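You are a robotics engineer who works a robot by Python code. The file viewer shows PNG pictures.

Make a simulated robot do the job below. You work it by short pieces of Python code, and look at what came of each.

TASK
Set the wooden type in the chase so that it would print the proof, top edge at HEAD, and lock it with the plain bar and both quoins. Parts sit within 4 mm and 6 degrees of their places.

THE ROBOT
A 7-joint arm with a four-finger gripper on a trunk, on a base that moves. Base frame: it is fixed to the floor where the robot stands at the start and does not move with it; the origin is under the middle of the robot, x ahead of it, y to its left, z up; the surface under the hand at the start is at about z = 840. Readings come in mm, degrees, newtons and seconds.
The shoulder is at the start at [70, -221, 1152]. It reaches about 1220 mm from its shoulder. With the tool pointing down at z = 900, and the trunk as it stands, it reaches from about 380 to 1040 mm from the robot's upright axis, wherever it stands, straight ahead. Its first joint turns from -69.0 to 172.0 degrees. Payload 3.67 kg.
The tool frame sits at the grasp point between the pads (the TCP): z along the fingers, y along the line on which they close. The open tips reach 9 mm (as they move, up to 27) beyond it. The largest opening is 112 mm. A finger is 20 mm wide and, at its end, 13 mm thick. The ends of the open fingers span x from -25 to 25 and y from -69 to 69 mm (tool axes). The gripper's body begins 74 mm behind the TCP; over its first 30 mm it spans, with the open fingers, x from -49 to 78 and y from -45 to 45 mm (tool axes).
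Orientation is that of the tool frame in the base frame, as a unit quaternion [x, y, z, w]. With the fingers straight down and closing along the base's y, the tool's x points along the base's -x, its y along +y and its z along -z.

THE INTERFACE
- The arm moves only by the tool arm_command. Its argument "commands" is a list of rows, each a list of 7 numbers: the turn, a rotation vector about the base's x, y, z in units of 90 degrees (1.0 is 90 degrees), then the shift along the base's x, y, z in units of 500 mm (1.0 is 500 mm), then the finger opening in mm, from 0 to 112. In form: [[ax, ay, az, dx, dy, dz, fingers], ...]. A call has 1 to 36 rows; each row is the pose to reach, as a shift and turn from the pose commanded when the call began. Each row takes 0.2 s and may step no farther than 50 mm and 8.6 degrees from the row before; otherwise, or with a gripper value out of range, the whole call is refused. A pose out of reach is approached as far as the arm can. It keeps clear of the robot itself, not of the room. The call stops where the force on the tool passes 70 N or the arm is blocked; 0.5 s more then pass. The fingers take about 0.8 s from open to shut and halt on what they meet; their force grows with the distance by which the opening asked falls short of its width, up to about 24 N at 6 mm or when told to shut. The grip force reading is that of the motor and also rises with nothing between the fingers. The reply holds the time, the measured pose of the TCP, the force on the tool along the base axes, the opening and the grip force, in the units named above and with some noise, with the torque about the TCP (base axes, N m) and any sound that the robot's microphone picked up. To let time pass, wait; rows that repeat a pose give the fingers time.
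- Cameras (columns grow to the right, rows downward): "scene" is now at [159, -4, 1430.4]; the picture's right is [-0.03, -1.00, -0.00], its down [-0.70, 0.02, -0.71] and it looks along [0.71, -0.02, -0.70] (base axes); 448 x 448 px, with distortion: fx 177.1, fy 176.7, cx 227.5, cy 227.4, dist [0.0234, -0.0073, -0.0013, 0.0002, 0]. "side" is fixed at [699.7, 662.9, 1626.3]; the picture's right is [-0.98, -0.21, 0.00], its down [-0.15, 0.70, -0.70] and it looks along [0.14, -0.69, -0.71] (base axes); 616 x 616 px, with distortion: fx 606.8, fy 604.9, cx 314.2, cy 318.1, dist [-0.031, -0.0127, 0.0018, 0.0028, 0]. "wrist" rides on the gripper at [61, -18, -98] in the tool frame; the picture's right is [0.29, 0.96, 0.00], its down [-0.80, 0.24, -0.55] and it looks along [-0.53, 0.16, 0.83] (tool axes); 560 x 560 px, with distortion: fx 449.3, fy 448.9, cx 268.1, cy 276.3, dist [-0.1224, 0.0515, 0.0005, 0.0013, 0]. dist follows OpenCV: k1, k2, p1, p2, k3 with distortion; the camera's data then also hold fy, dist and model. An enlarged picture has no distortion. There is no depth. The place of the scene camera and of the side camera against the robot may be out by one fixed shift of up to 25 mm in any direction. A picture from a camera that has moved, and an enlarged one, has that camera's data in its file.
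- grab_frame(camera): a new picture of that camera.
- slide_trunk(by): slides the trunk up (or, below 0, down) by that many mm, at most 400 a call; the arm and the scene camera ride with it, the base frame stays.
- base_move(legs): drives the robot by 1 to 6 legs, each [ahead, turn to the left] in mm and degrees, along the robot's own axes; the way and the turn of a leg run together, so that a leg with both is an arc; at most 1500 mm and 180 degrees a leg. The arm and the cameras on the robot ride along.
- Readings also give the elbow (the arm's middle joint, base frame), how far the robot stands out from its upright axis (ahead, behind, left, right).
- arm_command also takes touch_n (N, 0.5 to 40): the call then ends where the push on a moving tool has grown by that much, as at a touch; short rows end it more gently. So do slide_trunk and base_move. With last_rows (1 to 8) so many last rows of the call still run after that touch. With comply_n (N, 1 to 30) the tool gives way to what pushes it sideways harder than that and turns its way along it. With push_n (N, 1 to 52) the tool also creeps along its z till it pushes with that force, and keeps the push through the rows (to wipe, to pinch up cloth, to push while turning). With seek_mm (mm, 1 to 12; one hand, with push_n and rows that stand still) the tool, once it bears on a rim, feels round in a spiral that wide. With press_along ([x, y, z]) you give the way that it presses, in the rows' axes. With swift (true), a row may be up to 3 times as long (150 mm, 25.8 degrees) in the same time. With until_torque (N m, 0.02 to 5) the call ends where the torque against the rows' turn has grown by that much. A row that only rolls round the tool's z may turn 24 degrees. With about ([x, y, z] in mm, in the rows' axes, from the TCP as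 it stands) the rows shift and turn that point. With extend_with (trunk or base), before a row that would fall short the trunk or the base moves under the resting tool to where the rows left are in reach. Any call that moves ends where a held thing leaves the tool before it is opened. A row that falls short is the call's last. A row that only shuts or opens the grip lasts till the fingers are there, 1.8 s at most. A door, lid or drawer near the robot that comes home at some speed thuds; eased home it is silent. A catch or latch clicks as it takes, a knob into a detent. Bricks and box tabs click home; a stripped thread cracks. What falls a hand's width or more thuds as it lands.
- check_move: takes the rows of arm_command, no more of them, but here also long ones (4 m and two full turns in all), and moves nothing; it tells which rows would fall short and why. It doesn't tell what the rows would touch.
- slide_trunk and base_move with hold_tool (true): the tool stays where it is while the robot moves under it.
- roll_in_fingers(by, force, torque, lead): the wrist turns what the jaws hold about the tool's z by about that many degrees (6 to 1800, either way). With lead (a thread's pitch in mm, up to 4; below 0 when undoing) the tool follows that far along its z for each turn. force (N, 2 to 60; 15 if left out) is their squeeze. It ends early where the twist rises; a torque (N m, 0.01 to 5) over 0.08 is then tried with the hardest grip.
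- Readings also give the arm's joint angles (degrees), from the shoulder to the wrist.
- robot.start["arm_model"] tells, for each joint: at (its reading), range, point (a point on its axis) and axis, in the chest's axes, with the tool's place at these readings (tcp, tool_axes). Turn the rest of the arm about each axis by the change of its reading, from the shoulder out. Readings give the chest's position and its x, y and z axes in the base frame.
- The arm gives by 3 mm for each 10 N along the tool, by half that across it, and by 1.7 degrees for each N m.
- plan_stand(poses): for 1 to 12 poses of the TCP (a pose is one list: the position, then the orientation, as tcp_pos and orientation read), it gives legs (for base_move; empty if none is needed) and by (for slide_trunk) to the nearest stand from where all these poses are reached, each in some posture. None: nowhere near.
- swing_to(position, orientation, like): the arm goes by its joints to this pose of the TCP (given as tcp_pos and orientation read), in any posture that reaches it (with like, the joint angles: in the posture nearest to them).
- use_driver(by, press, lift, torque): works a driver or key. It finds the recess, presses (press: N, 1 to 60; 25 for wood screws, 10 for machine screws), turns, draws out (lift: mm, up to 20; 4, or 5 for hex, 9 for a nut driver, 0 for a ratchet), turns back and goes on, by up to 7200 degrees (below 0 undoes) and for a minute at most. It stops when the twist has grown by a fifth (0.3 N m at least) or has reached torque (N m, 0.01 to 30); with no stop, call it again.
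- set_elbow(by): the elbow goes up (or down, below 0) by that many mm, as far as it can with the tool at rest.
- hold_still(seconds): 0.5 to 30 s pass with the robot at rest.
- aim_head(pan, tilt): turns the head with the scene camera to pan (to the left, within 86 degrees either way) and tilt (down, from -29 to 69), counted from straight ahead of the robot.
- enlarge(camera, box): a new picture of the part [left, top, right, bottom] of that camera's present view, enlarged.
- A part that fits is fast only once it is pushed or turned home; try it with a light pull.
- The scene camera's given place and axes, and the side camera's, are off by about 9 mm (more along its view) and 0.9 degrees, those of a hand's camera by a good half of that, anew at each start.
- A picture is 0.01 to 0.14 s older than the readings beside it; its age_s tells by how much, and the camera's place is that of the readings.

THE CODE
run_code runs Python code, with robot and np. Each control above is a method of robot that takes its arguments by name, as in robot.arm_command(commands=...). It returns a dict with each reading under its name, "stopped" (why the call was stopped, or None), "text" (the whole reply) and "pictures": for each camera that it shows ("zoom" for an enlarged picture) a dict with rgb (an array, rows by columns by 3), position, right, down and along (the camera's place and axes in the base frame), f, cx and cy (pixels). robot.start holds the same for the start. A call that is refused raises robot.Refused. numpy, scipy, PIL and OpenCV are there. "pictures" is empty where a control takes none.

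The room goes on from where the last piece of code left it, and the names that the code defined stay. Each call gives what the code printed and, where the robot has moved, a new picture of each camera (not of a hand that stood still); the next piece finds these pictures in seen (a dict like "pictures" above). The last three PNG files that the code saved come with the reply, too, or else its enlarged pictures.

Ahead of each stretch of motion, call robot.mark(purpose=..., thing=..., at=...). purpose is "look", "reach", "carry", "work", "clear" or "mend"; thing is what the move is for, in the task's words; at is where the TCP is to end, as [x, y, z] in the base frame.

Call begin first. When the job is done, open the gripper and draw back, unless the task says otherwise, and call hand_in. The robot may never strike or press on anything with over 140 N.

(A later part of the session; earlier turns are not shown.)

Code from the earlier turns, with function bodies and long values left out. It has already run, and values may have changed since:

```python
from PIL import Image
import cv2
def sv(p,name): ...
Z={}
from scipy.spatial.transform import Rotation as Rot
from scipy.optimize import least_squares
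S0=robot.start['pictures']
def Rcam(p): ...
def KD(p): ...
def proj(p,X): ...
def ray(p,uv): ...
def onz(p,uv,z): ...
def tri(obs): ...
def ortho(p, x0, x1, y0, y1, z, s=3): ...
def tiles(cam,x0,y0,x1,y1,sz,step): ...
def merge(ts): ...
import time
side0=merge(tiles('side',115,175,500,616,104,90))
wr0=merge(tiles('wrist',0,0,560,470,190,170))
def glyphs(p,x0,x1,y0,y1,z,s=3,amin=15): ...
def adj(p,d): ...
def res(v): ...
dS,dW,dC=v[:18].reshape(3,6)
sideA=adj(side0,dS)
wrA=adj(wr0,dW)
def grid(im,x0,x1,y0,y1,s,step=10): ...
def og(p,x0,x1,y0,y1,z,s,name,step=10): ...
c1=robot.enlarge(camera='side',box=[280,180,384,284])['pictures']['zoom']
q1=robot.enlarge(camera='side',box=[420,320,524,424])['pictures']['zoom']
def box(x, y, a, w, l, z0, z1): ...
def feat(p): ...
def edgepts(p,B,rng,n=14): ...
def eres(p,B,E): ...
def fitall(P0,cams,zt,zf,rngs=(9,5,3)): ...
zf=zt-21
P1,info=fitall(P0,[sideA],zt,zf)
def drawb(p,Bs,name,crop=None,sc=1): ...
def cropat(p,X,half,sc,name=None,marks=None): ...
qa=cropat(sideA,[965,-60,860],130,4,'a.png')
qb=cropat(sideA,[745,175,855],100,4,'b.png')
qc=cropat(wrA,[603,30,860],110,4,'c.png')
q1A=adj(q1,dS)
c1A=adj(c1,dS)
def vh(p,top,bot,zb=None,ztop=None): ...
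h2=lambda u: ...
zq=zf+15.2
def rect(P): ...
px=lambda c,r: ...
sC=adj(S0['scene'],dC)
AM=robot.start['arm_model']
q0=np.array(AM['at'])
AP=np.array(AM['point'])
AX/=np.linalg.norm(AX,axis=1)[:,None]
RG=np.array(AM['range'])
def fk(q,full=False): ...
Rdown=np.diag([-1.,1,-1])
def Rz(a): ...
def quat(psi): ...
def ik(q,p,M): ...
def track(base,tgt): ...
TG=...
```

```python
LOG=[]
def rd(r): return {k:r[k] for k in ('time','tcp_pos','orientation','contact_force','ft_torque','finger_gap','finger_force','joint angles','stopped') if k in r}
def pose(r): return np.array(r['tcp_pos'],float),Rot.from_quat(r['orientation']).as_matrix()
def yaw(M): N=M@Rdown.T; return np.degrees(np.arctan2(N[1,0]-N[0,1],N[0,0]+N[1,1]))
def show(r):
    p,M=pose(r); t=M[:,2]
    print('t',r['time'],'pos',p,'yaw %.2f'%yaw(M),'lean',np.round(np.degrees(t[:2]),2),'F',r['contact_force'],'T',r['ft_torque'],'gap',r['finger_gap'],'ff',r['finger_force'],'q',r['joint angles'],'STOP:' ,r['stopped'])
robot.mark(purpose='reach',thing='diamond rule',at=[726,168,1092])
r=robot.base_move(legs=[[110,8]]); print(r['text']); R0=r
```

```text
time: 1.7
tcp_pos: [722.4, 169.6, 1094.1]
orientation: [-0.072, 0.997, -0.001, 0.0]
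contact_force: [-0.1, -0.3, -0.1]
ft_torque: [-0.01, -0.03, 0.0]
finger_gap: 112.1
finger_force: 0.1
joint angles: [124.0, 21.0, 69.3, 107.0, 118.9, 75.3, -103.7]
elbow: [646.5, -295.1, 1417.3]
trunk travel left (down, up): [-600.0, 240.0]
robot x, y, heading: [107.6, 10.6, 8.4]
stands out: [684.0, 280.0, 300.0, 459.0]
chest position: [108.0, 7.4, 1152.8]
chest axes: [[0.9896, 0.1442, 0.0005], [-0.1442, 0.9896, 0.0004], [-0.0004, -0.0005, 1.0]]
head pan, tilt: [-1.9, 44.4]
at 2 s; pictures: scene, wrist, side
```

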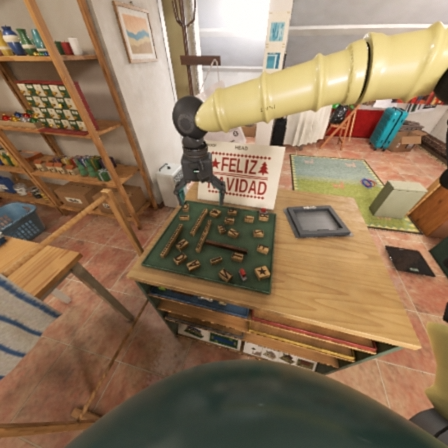

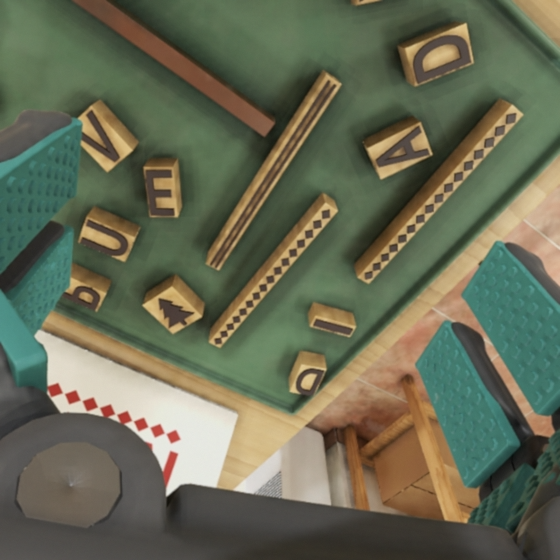

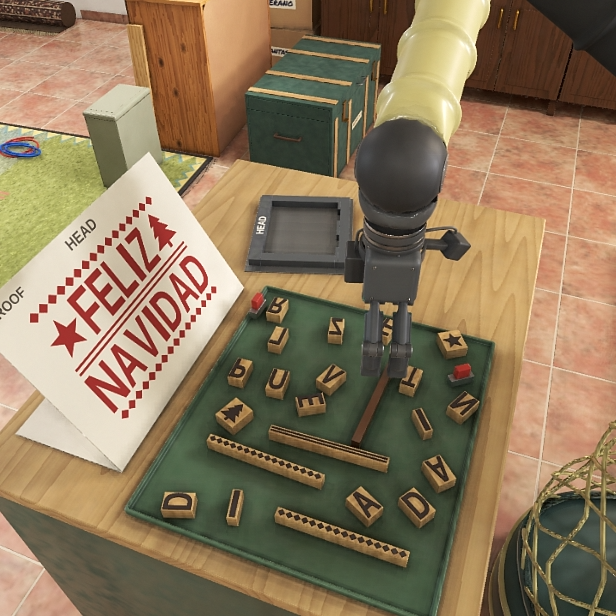

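```python
for i in range(5):
    g=robot.grab_frame(camera='wrist'); p=g['pictures']['wrist']; print(p['position'],p['along'],g['text'][:200])
print(seen['wrist']['position'], list(g.keys()))
pr=robot.enlarge(camera='scene',box=[200,135,290,225])['pictures']['zoom']; Image.fromarray(pr['rgb']).resize((896,896),Image.LANCZOS).save('a.png')
wr1=merge(tiles('wrist',60,0,560,420,190,170)); sv(wr1,'b.png')
```

```text
[ 664.7  141.6 1191.5] [ 0.5   0.24 -0.83] taken
[ 664.7  141.6 1191.5] [ 0.5   0.24 -0.83] taken
[ 664.7  141.6 1191.5] [ 0.5   0.24 -0.83] taken
[ 664.7  141.6 1191.5] [ 0.5   0.24 -0.83] taken
[ 664.7  141.6 1191.5] [ 0.5   0.24 -0.83] taken
[ 664.7  141.6 1191.5] ['stopped', 'text', 'taken', 'pictures']
at 2 s; pictures: a.png, b.png
```

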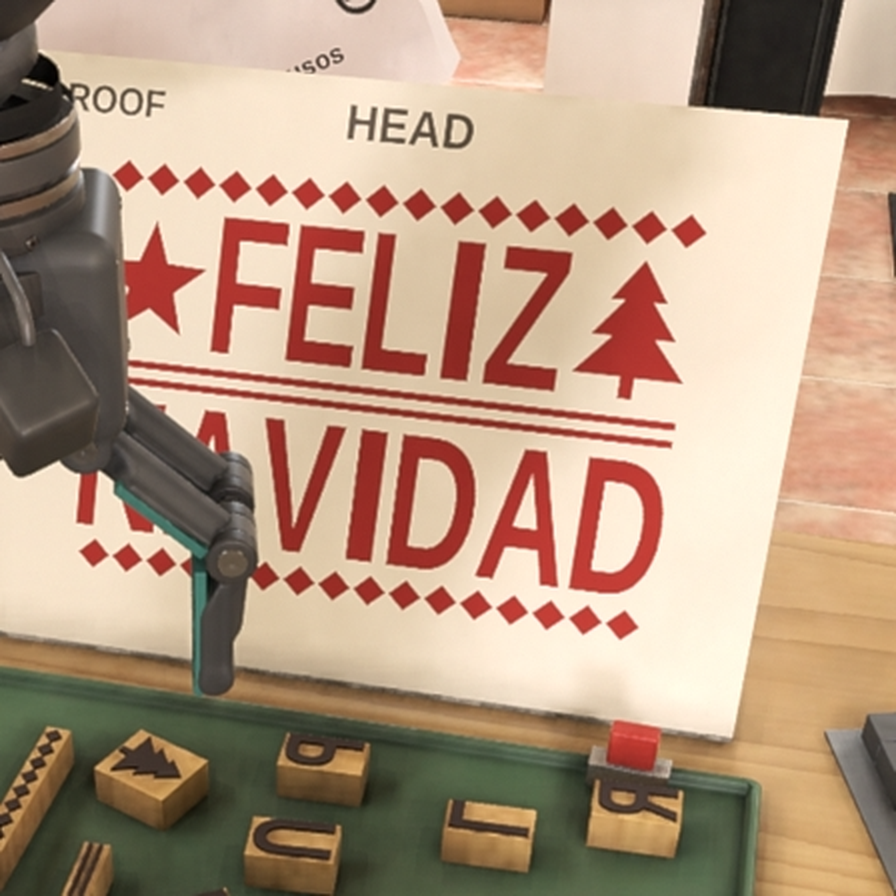

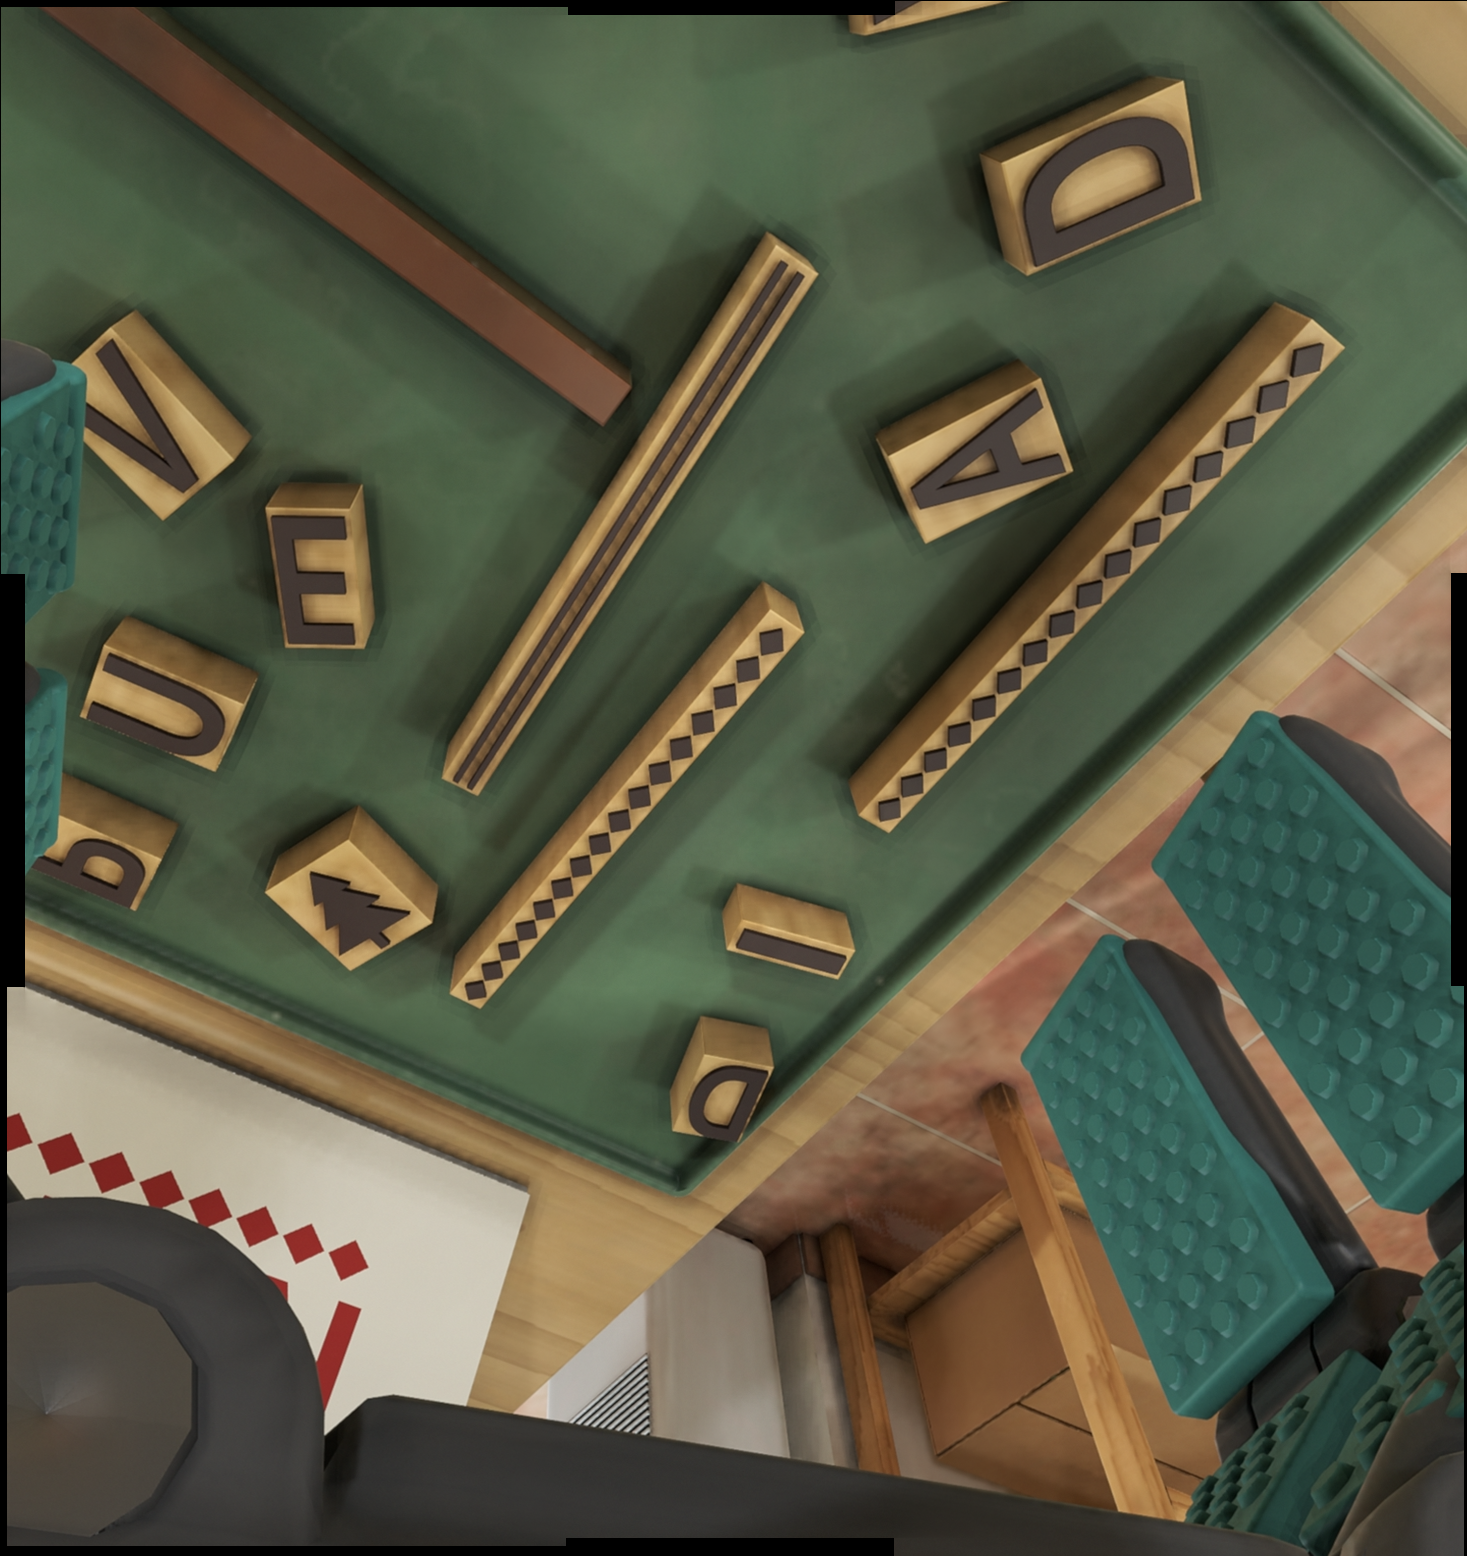

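```python
Rm0=Rdown.T@Rcam(S0['wrist']).T   # camera axes in tool frame (columns), first guess
Mt=np.array(AM['tool_axes']).T; U_,_,V_=np.linalg.svd(Mt); Mt=U_@V_
Rm0=Mt.T@Rcam(S0['wrist']).T
tm0=np.array([61.,-18,-98])
def tcp_of(p):
    M=Rcam(p).T@Rm0.T; return np.array(p['position'])-M@tm0,M
print(tcp_of(S0['wrist'])[0],tcp_of(seen['wrist'])[0],yaw(tcp_of(seen['wrist'])[1]),Rm0.T)
def adjw(p,d):
    q=dict(p); M=Rcam(p).T@Rm0.T
    q['position']=np.array(p['position'])+M@d[:3]
    q['right'],q['down'],q['along']=(M@Rot.from_rotvec(np.radians(d[3:6])).as_matrix()@Rm0).T; return q
for p in (side0,wr0,wr1): feat(p)
PP={k:v.copy() for k,v in P1.items()}; PP['bar']=np.array([728.94,93.44,-11.49,180.15,12.7])
dM=np.r_[Rdown.T@dW[:3],Rdown.T@dW[3:]]; hh=21.; hb=18.
def inview(p,B):
    uv=proj(p,B); H,W=p['rgb'].shape[:2]; return ((B-p['position'])@p['along']>20).all() and (uv[:,0].max()>0)and(uv[:,0].min()<W)and(uv[:,1].max()>0)and(uv[:,1].min()<H)
def hof(k): return hb if k=='bar' else hh
VIEWS=[('s',side0,list(PP)),('w',wr0,list(PP)),('w',wr1,list(PP))]
def BA(rng=1.5,sp=.25):
    global dS,dM,zf,hh,hb
    ks=list(PP); obs=[]
    for vi,(t,p,kk) in enumerate(VIEWS):
        c=adj(p,dS) if t=='s' else adjw(p,dM); feat(p); c['ft']=p['ft']
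        for k in kk:
            B=box(*PP[k],zf,zf+hof(k))
            if not inview(c,B): continue
            E=edgepts(c,B,max(2.5,rng*c['f']/np.linalg.norm(B[0]-c['position'])))
            if len(E)>8: obs.append((vi,k,np.array([e[0] for e in E]),np.array([e[1] for e in E]),np.array([e[2] for e in E])))
    nv=len(VIEWS)
    def f(v):
        ds,dm,(z,h,h_b)=v[:6],v[6:12],v[12:15]; pp=v[15:15+5*len(ks)].reshape(-1,5); jit=v[15+5*len(ks):].reshape(nv,3)
        cs=[adj(p,ds) if t=='s' else adjw(p,dm) for t,p,_ in VIEWS]; r=[]
        for c,j in zip(cs,jit): c['position']=c['position']+j
        for vi,k,I,J,Q in obs:
            B=box(*pp[ks.index(k)],z,z+(h_b if k=='bar' else h)); c=cs[vi]; uv=proj(c,B); e=uv[J]-uv[I]; d=Q-uv[I]
            x=(e[:,0]*d[:,1]-e[:,1]*d[:,0])/np.linalg.norm(e,axis=1)*np.linalg.norm(B[0]-c['position'])/c['f']/.15
            r.append(np.sign(x)*np.sqrt(np.log1p(x*x))*np.sqrt(8/len(x)))
        return np.concatenate(r+[dm[:3]/3,dm[3:]/.35,ds[:3]/15,ds[3:]/.6,jit.ravel()/sp])
    v=np.r_[dS,dM,zf,hh,hb,np.ravel([PP[k] for k in ks]),np.zeros(nv*3)]
    s=least_squares(f,v,max_nfev=15); v=s.x; dS,dM,(zf,hh,hb)=v[:6],v[6:12],v[12:15]
    for k,u in zip(ks,v[15:15+5*len(ks)].reshape(-1,5)): PP[k]=u
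    sd=np.sqrt(np.diag(np.linalg.pinv(s.jac.T@s.jac)))
    print('cost',round(s.cost,1),len(obs),'dS',dS,'dM',dM,'z',v[12:15],'\n sd',sd[:17],'\n jit',v[15+5*len(ks):])
t0=time.time()
BA(4);BA(2);BA(1.2); print(time.time()-t0)
for k in PP: print(k,PP[k])
def toolcam(p):
    c=adjw(p,dM); o,M=tcp_of(p); q=dict(c); q['position']=M.T@(c['position']-o)
    for k in('right','down','along'): q[k]=M.T@c[k]
    return q
def onplane(p,uv,ax,val):
    d=ray(p,uv); t=(val-p['position'][ax])/d[:,ax]; return p['position']+d*t[:,None]
print(onplane(toolcam(wr1),[(1268,714),(1156,868),(1114,938),(1025,1059),(1330,1300),(1180,1412)],1,56))
```

```text
[ 630.9    69.93 1093.3 ] [ 722.68  168.25 1093.64] 8.368669957248608 [[ 0.29  0.96 -0.  ]
 [-0.8   0.24 -0.55]
 [-0.53  0.16  0.83]]
cost 106.9 58 dS [-4.81 20.09 -6.12 -0.29 -0.35  0.44] dM [ 1.58 -0.14 -0.29 -0.37 -0.2  -0.01] z [843.13  21.18  18.43] 
 sd [2.8  2.55 3.48 0.03 0.04 0.19 2.74 2.82 2.94 0.03 0.03 0.19 3.34 0.12 0.28 3.61 3.1 ] 
 jit [-0.    0.01 -0.    0.03  0.09 -0.15 -0.02 -0.09  0.15]
cost 103.5 58 dS [-4.99 20.11 -6.04 -0.29 -0.36  0.45] dM [ 1.58 -0.16 -0.29 -0.36 -0.2  -0.01] z [843.04  21.21  18.47] 
 sd [2.79 2.55 3.48 0.03 0.04 0.19 2.74 2.82 2.94 0.03 0.03 0.19 3.34 0.12 0.29 3.61 3.1 ] 
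 jit [-0.    0.01 -0.    0.03  0.09 -0.15 -0.02 -0.09  0.15]
cost 100.8 58 dS [-4.92 20.1  -6.01 -0.29 -0.36  0.45] dM [ 1.58 -0.17 -0.29 -0.36 -0.21 -0.02] z [843.08  21.19  18.43] 
 sd [2.79 2.55 3.48 0.03 0.04 0.19 2.74 2.82 2.94 0.03 0.03 0.19 3.34 0.12 0.29 3.61 3.1 ] 
 jit [-0.    0.01 -0.    0.03  0.09 -0.15 -0.02 -0.09  0.15]
151.10448002815247
D1 [964.98 330.61 190.45  27.47  43.12]
D2 [648.22 265.35 138.63  27.31  42.88]
E [826.26 125.95  24.15  23.54  42.84]
F [730.98 -56.34  71.07  23.45  42.84]
L [910.88   2.78 264.53  22.5   43.17]
Z [817.36 -39.31 274.19  24.58  42.19]
N [594.4   82.44 235.55  28.67  42.83]
V [804.72  69.94 241.85  28.48  42.98]
A1 [717.73 278.51 -35.84  28.4   43.08]
A2 [622.88 206.81 126.9   28.57  42.77]
tree [935.79 171.99 240.21  37.57  43.12]
star [618.71 -49.54 294.75  37.48  42.96]
I1 [653.27 125.79 -61.3   14.34  42.94]
I2 [888.9  317.39 -83.92  14.51  42.84]
R1 [869.7  238.58  80.17 181.51  13.18]
R2 [741.46 327.47  82.24 181.46  13.06]
DR [784.33 198.1   83.87 181.43  13.23]
T [678.54  45.81  77.27  24.59  43.17]
U [886.82  96.09 266.9   27.34  43.14]
P [952.79  86.86  84.13  25.47  43.18]
R [930.81 -68.17  83.91  26.62  42.52]
bar [728.46  94.53 -11.48 181.49  12.71]
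[[ 27.14  56.    -0.02]
 [  8.15  56.     0.84]
 [ -0.7   56.     0.09]
 [-19.91  56.     1.  ]
 [  1.07  56.   -43.47]
 [-18.08  56.   -41.39]]
at 2 s; pictures: none, as the robot has not moved
```

```python
o,M=tcp_of(seen['wrist']); CMD=dict(p=o.copy(),psi=yaw(M),g=112.)
def mkrows(path):
    # path: list of (x,y,z,psi,gap), absolute
    return [[0,0,float((w[3]-CMD['psi'])/90),*map(float,(np.array(w[:3])-CMD['p'])/500),float(w[4])] for w in path]
def run(path,**kw):
    r=robot.arm_command(commands=mkrows(path),**kw); w=path[-1]
    CMD.update(p=np.array(w[:3],float),psi=float(w[3]),g=float(w[4])); show(r)
    if r['stopped']: print(r['text'])
    if 'wrist' in r['pictures']:
        o,M=tcp_of(r['pictures']['wrist']); print('   cam-tcp',o,'minus cmd',o-CMD['p'],'yaw err %.2f'%((yaw(M)-CMD['psi']+180)%360-180),'lean',np.degrees(M[:2,2]))
    LOG.append((rd(r),dict(CMD))); return r
def ease(t,a=.3):
    t=np.clip(t,0,1); v=1/(1-a)
    return np.where(t<a,v*t*t/(2*a),np.where(t>1-a,1-v*(1-t)**2/(2*a),v*(t-a/2)))
def cur(): return np.r_[CMD['p'],CMD['psi'],CMD['g']]
def line(a,b,n): return [np.array(a,float)+(np.array(b,float)-a)*ease(i/n) for i in range(1,n+1)]
def arc(a,b,zhi,up=2,dn=2,vmax=47,wmax=8.4):
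    # rise, travel while turning, sink: one flowing path
    a=np.array(a,float); b=np.array(b,float)
    for n in range(3,60):
        N=n+up+dn; out=[]; nu=up+2; nd=dn+2
        for i in range(1,N+1):
            s=ease((i-up)/n,min(.3,2.5/n)); w=a+(b-a)*s
            w[2]=zhi+((a[2]-zhi)*(1-ease(i/nu)) if up else (a[2]-zhi)*(1-s))+((b[2]-zhi)*ease((i-(N-nd))/nd) if dn else (b[2]-zhi)*s); out.append(w)
        d=np.diff(np.array([a]+out),axis=0)
        if np.linalg.norm(d[:,:3],axis=1).max()<=vmax and abs(d[:,3]).max()<=wmax: return out
def chk(path): print(robot.check_move(commands=mkrows(path))['text'])
x,y,a=PP['R1'][:3]
tgt=[x,y,928,a-90,32]
path=arc(cur(),tgt,1000,up=0,dn=0); print(np.array(path)); chk(path)
robot.mark(purpose='reach',thing='diamond rule',at=tgt[:3])
r=run(path)
```

```text
[[ 728.15  170.86 1087.47    7.69  109.02]
 [ 744.56  178.71 1068.99    5.66  100.1 ]
 [ 769.94  190.85 1040.4     2.52   86.29]
 [ 796.19  203.41 1010.82   -0.73   72.  ]
 [ 822.44  215.97  981.24   -3.98   57.71]
 [ 847.82  228.12  952.65   -7.13   43.9 ]
 [ 864.23  235.97  934.16   -9.16   34.98]
 [ 869.7   238.58  928.     -9.83   32.  ]]
every row is in reach
t 3.8 pos [867.6 239.8 926.7] yaw -9.76 lean [-0.01 -0.11] F [-0.2, 0.6, 0.3] T [0.03, -0.01, -0.02] gap 31.6 ff 0.0 q [109.9, 9.3, 61.2, 83.8, 113.9, 68.7, -97.1] STOP: None
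at 4 s; pictures: scene, wrist, side
```

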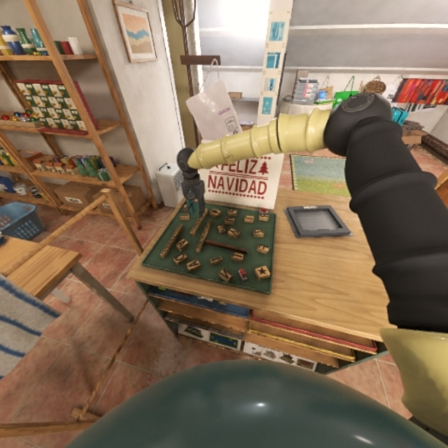

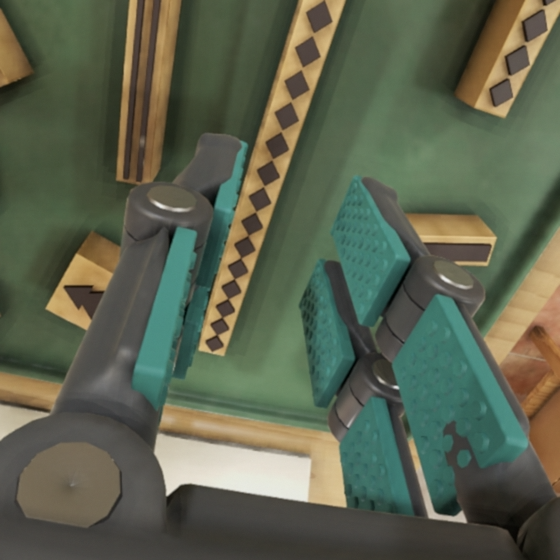

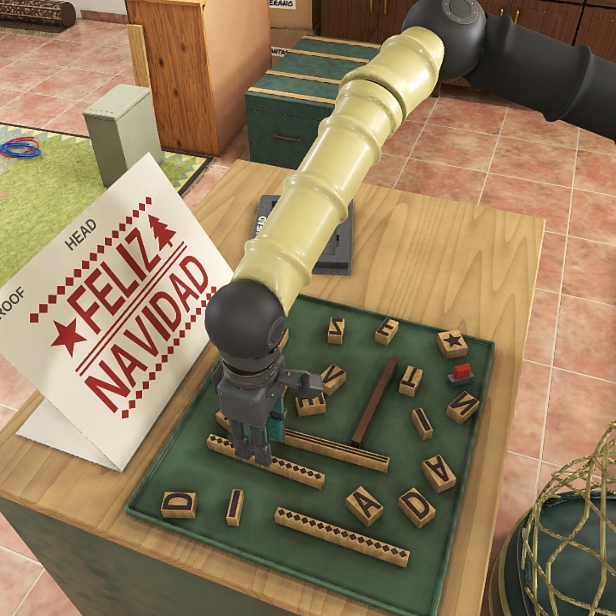

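```python
def where():
    p=robot.grab_frame(camera='wrist')['pictures']['wrist']; o,M=tcp_of(p)
    print('   cam-tcp',o,'minus cmd',o-CMD['p'],'yaw err %.2f'%((yaw(M)-CMD['psi']+180)%360-180),'lean',np.degrees(M[:2,2])); return p
def zoom(cam,b): return robot.enlarge(camera=cam,box=[int(v) for v in b])['pictures']['zoom']
w2raw=where()
wr2=merge(tiles('wrist',0,0,560,400,200,180)); sv(wr2,'a.png')
sz=zoom('side',[205,385,309,489]); Image.fromarray(sz['rgb']).resize((1232,1232),Image.LANCZOS).save('b.png')
```

```text
cam-tcp [868.26 237.07 927.02] minus cmd [-1.44 -1.51 -0.98] yaw err -0.00 lean [ 0.05 -0.26]
at 4 s; pictures: a.png, b.png
```

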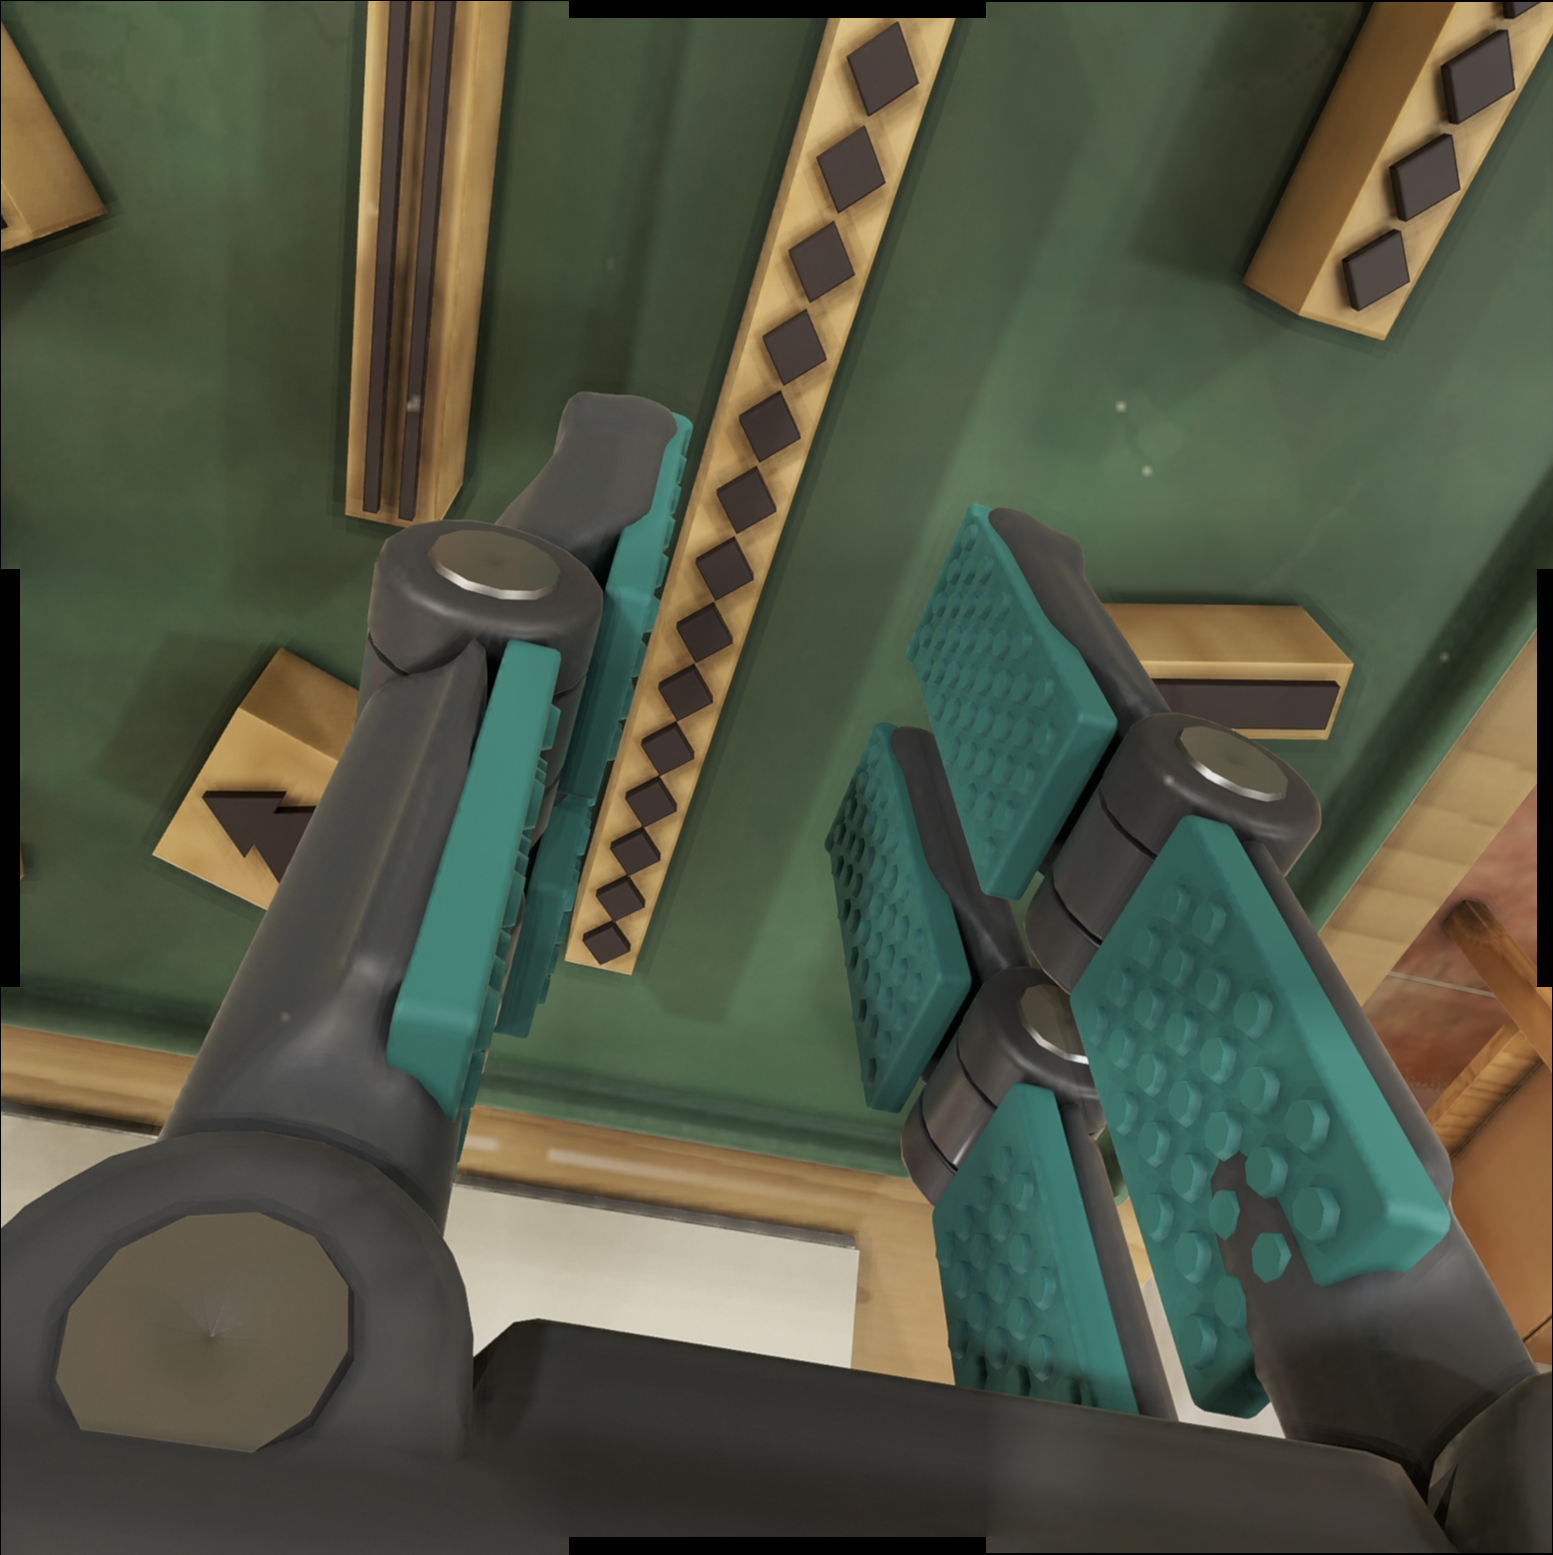

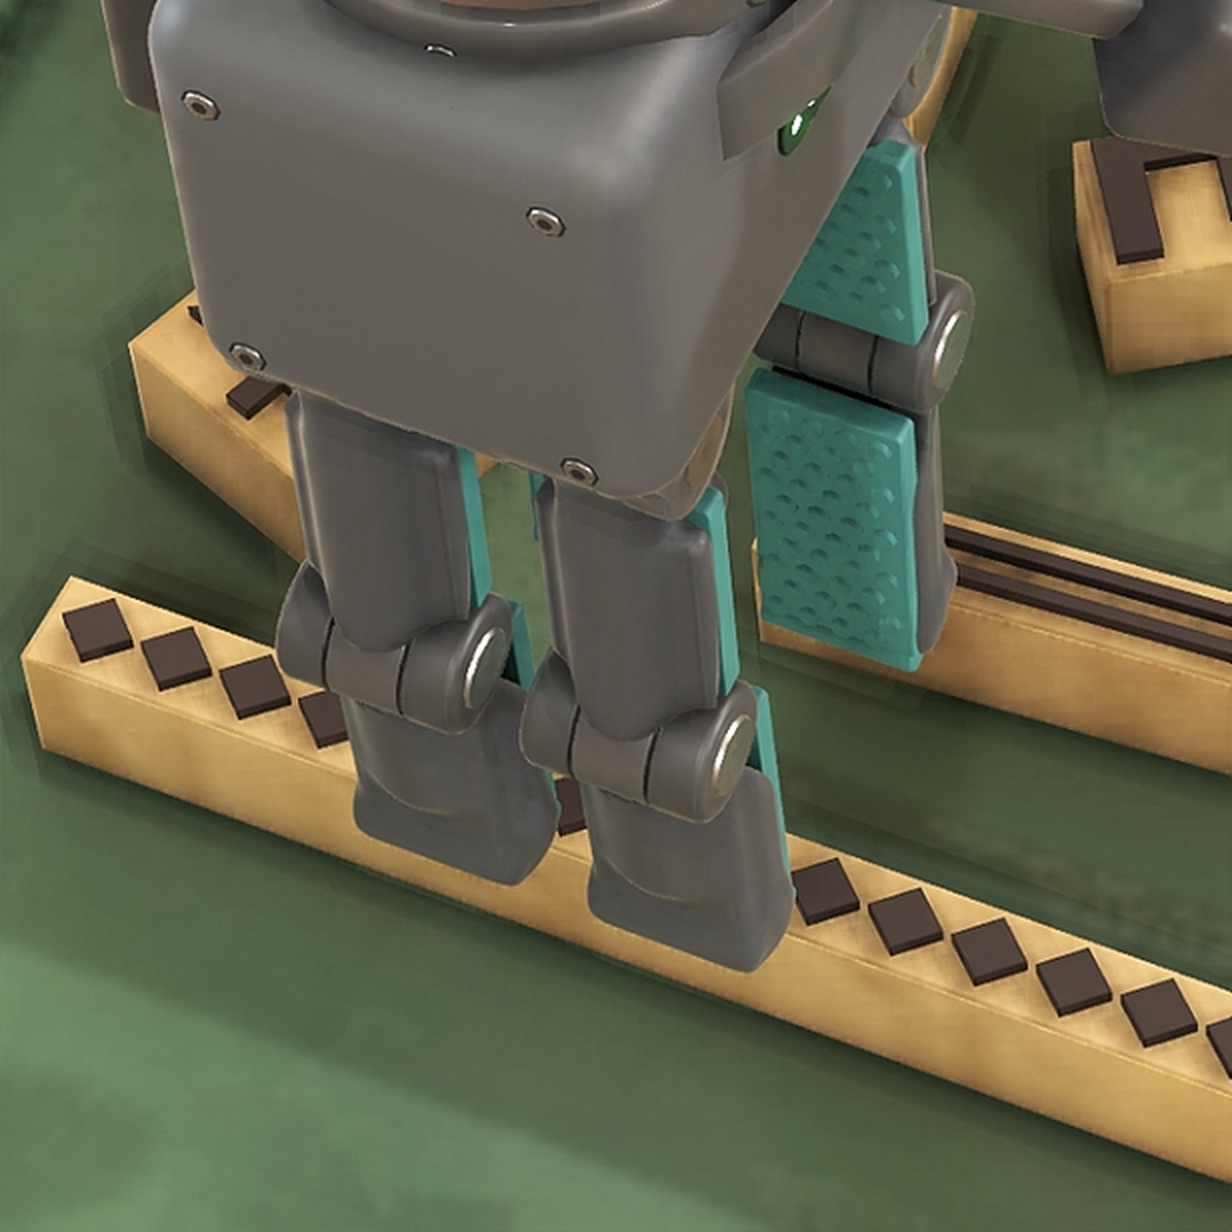

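```python
VIEWS.append(('w',wr2,['R1','R2','DR','tree','I2','E']))
BA(2.5);BA(1.2)
for k in ['R1','R2','DR','tree','I2']: print(k,PP[k])
o,M=tcp_of(wr2)
X,e=tri([(adjw(wr2,dM),(690,418)),(adj(sz,dS),h2((913,668)))]); print(X,e,M.T@(X-o))
tc=toolcam(wr2); print(tc['position'])
for yy in (14,16,18,20): print(yy,onplane(tc,[(975,507),(908,655),(878,725),(826,847)],1,yy).tolist())
for zz in (24,26,28): print(zz,onplane(tc,[(975,507),(908,655),(878,725),(826,847),(690,418)],2,zz))
print(onplane(toolcam(wr1),[(1268,714),(1156,868),(1114,938),(1025,1059),(84,372),(66,678)],2,9))
```

```text
cost 109.1 64 dS [-6.22 17.97 -7.43 -0.3  -0.35  0.29] dM [ 4.24 -0.07 -0.38 -0.37 -0.2   0.14] z [844.33  21.11  18.37] 
 sd [1.79 1.61 3.05 0.03 0.03 0.08 1.25 1.25 2.94 0.03 0.03 0.08 2.97 0.08 0.28 1.33 1.29] 
 jit [-0.    0.   -0.    0.07  0.15 -0.12 -0.05 -0.19  0.18 -0.02  0.04 -0.06]
cost 106.1 64 dS [-6.2  18.   -7.43 -0.3  -0.35  0.28] dM [ 4.26 -0.11 -0.38 -0.37 -0.2   0.14] z [844.32  21.1   18.39] 
 sd [1.79 1.61 3.05 0.03 0.03 0.08 1.25 1.25 2.94 0.03 0.03 0.08 2.97 0.08 0.29 1.33 1.29] 
 jit [-0.    0.   -0.    0.06  0.14 -0.11 -0.04 -0.18  0.15 -0.02  0.04 -0.04]
R1 [866.54 237.36  79.99 180.89  13.14]
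R2 [738.93 326.31  82.07 180.79  13.03]
DR [781.32 197.23  83.72 180.79  13.17]
tree [932.2  170.75 240.02  37.42  43.02]
I2 [885.93 315.8  -84.12  14.37  42.64]
[839.7  229.59 901.53] [0.3908946592746022, 0.3908946592746829] [ 26.9  -12.14  25.5 ]
[ 65.26 -18.11 -98.38]
14 [[33.65736006677287, 14.0, 3.3103829943345318], [17.005806381371002, 14.0, 4.4384387398501985], [8.36584729305028, 14.0, 4.502917694890797], [-8.388161531730347, 14.0, 4.530016789512246]]
16 [[31.6887578337478, 16.0, 9.644551496170337], [13.999988384411417, 16.0, 10.842873189473892], [4.821851181575646, 16.0, 10.911368501779037], [-12.975755279225893, 16.0, 10.940155583519356]]
18 [[29.720155600722727, 18.0, 15.978719998006156], [10.994170387451824, 18.0, 17.2473076390976], [1.2778550701010118, 18.0, 17.319819308667277], [-17.563349026721426, 18.0, 17.350294377526424]]
20 [[27.75155336769766, 20.0, 22.31288849984196], [7.988352390492231, 20.0, 23.651742088721306], [-2.266141041373629, 20.0, 23.728270115555503], [-22.150942774216958, 20.0, 23.760433171533506]]
24 [[ 27.23  20.53  24.  ]
 [  7.82  20.11  24.  ]
 [ -2.42  20.08  24.  ]
 [-22.32  20.07  24.  ]
 [ 27.77 -12.22  24.  ]]
26 [[ 26.61  21.16  26.  ]
 [  6.89  20.73  26.  ]
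 [ -3.52  20.71  26.  ]
 [-23.75  20.7   26.  ]
 [ 27.16 -12.12  26.  ]]
28 [[ 25.98  21.8   28.  ]
 [  5.95  21.36  28.  ]
 [ -4.63  21.33  28.  ]
 [-25.19  21.32  28.  ]
 [ 26.55 -12.02  28.  ]]
[[ 26.32  62.86   9.  ]
 [  6.09  62.1    9.  ]
 [ -4.02  62.68   9.  ]
 [-24.16  61.88   9.  ]
 [ 26.73 -52.58   9.  ]
 [ -3.58 -52.59   9.  ]]
at 4 s; pictures: none, as the robot has not moved
```

```python
from scipy.sparse import lil_matrix
PRI=np.array([3.0,-4.5,-0.4]); PRS=np.array([.3,.3,.3])
def getobs(t,p,kk,rng):
    c=adj(p,dS) if t=='s' else adjw(p,dM); feat(p); c['ft']=p['ft']; out=[]
    if 'jit' in p: c['position']=c['position']+p['jit']
    for k in kk:
        B=box(*PP[k],zf,zf+hof(k))
        if not inview(c,B): continue
        E=edgepts(c,B,max(2.5,rng*c['f']/np.linalg.norm(B[0]-c['position'])))
        if len(E)>8: out.append((k,np.array([e[0] for e in E]),np.array([e[1] for e in E]),np.array([e[2] for e in E])))
    return out
def eres2(c,B,I,J,Q):
    uv=proj(c,B); e=uv[J]-uv[I]; d=Q-uv[I]
    return (e[:,0]*d[:,1]-e[:,1]*d[:,0])/np.linalg.norm(e,axis=1)*np.linalg.norm(B[0]-c['position'])/c['f']
def BA(rng=1.5,sp=.3):
    global dS,dM,zf,hh,hb
    ks=list(PP); nv=len(VIEWS); obs=[(vi,*o) for vi,(t,p,kk) in enumerate(VIEWS) for o in getobs(t,p,kk,rng)]
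    nb=15+5*len(ks); n=nb+3*nv
    def cam(v,vi):
        t,p,_=VIEWS[vi]; c=adj(p,v[:6]) if t=='s' else adjw(p,v[6:12]); c['position']=c['position']+v[nb+3*vi:nb+3*vi+3]; return c
    def one(v,o,c=None):
        vi,k,I,J,Q=o; i=15+5*ks.index(k)
        return eres2(c or cam(v,vi),box(*v[i:i+5],v[12],v[12]+(v[14] if k=='bar' else v[13])),I,J,Q)/.15
    v=np.r_[dS,dM,zf,hh,hb,np.ravel([PP[k] for k in ks]),np.ravel([p.get('jit',np.zeros(3)) for _,p,_ in VIEWS])]
    w0=np.zeros(n); m0=np.zeros(n); w0[:3]=1/15; w0[3:6]=1/.6; w0[6:9]=1/PRS; m0[6:9]=PRI; w0[9:12]=1/.35; w0[nb:]=1/sp; w0[15:nb]=1e-3; m0[15:nb]=v[15:nb]
    for it in range(4):
        H=np.diag(w0**2); g=w0**2*(v-m0); cost=0
        for o in obs:
            vi,k=o[:2]; i=15+5*ks.index(k); c=cam(v,vi); r0=one(v,o,c)
            ci=list(range(6) if VIEWS[vi][0]=='s' else range(6,12))+list(range(nb+3*vi,nb+3*vi+3)); bi=[12,13,14]+list(range(i,i+5)); Jm=[]
            for j in ci+bi:
                u=v.copy(); u[j]+=1e-3; Jm.append((one(u,o,c if j in bi else None)-r0)/1e-3)
            Jm=np.array(Jm).T; w=8/len(r0)/(1+r0**2); idx=ci+bi
            H[np.ix_(idx,idx)]+=Jm.T@(Jm*w[:,None]); g[idx]+=Jm.T@(w*r0); cost+=4*np.log1p(r0**2).mean()
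        v=v-np.linalg.solve(H,g)
    dS,dM,(zf,hh,hb)=v[:6],v[6:12],v[12:15]
    for k,u in zip(ks,v[15:nb].reshape(-1,5)): PP[k]=u
    for (t,p,_),j in zip(VIEWS,v[nb:].reshape(-1,3)): p['jit']=j
    print('cost',round(cost,1),len(obs),'dS',dS,'dM',dM,'z',v[12:15],'\n jit',v[nb:].reshape(-1,3).round(2).tolist())
t0=time.time(); BA(1.5); BA(1.2); print(time.time()-t0)
for k in ['R1','R2','DR','tree','I2']: print(k,PP[k])
X,e=tri([(adjw(wr2,dM),(690,418)),(adj(sz,dS),h2((913,668)))]); print(X,e,M.T@(X-o))
print(onplane(toolcam(wr2),[(975,507),(908,655),(878,725),(826,847),(690,418)],2,25.5))
```

```text
cost 103.7 64 dS [-5.56 12.95 -8.6  -0.32 -0.35  0.33] dM [ 3.07 -4.36 -0.41 -0.37 -0.18  0.09] z [844.85  21.06  18.37] 
 jit [[-0.0, 0.01, -0.0], [0.32, 0.22, -0.16], [-0.63, -0.36, 0.05], [0.31, 0.13, 0.11]]
cost 103.0 64 dS [-5.58 12.89 -8.55 -0.31 -0.35  0.33] dM [ 3.07 -4.36 -0.41 -0.37 -0.18  0.09] z [844.85  21.06  18.33] 
 jit [[-0.0, 0.01, -0.0], [0.32, 0.23, -0.16], [-0.63, -0.36, 0.06], [0.31, 0.13, 0.11]]
4.507360935211182
R1 [867.12 233.11  80.03 180.51  13.1 ]
R2 [739.69 321.81  82.11 180.44  13.03]
DR [782.12 192.99  83.76 180.42  13.14]
tree [932.69 166.7  240.08  37.34  42.93]
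I2 [886.4  311.41 -84.06  14.35  42.55]
[840.25 225.21 901.63] [0.5535247163745883, 0.5535247163744522] [ 25.61 -16.36  25.42]
[[ 25.65  16.79  25.5 ]
 [  6.01  16.38  25.5 ]
 [ -4.35  16.36  25.5 ]
 [-24.5   16.37  25.5 ]
 [ 26.17 -16.36  25.5 ]]
at 4 s; pictures: none, as the robot has not moved
```

```python
OFF=np.array([-1.44,-1.51,-0.98])
def T(x,y,z,psi,g): return np.array([x-OFF[0],y-OFF[1],z-OFF[2],psi,g])
def down(a,b,n=5):
    out=[]
    for i in range(1,n+1):
        w=a+(b-a)*ease(min(1,i/(n*.6))); w[2]=a[2]+(b[2]-a[2])*ease(i/n); out.append(w)
    return out
def wg(w,g): w=np.array(w,float).copy(); w[4]=g; return w
x,y,a=PP['R1'][:3]
t=T(x,y,885.2,a-90,26)
robot.mark(purpose='reach',thing='diamond rule',at=[x,y,885.2])
r=run(down(cur(),t,4)+[wg(t,0)])
p=where()
wr3=zoom('wrist',[100,0,460,360]); sv(wr3,'a.png')
sz=zoom('side',[205,400,329,524]); Image.fromarray(sz['rgb']).resize((1232,1232),Image.LANCZOS).save('b.png')
```

```text
t 5.3 pos [869.1 236.2 885.2] yaw -9.76 lean [0. 0.] F [0.1, -0.2, -0.4] T [0.0, 0.01, 0.01] gap 12.9 ff 23.7 q [107.4, 9.1, 59.8, 83.9, 111.8, 66.3, -96.5] STOP: None
   cam-tcp [867.45 235.07 884.55] minus cmd [-1.12  0.45 -1.63] yaw err 0.09 lean [-0.02 -0.23]
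at 5 s; pictures: scene, wrist, side, a.png, b.png
```

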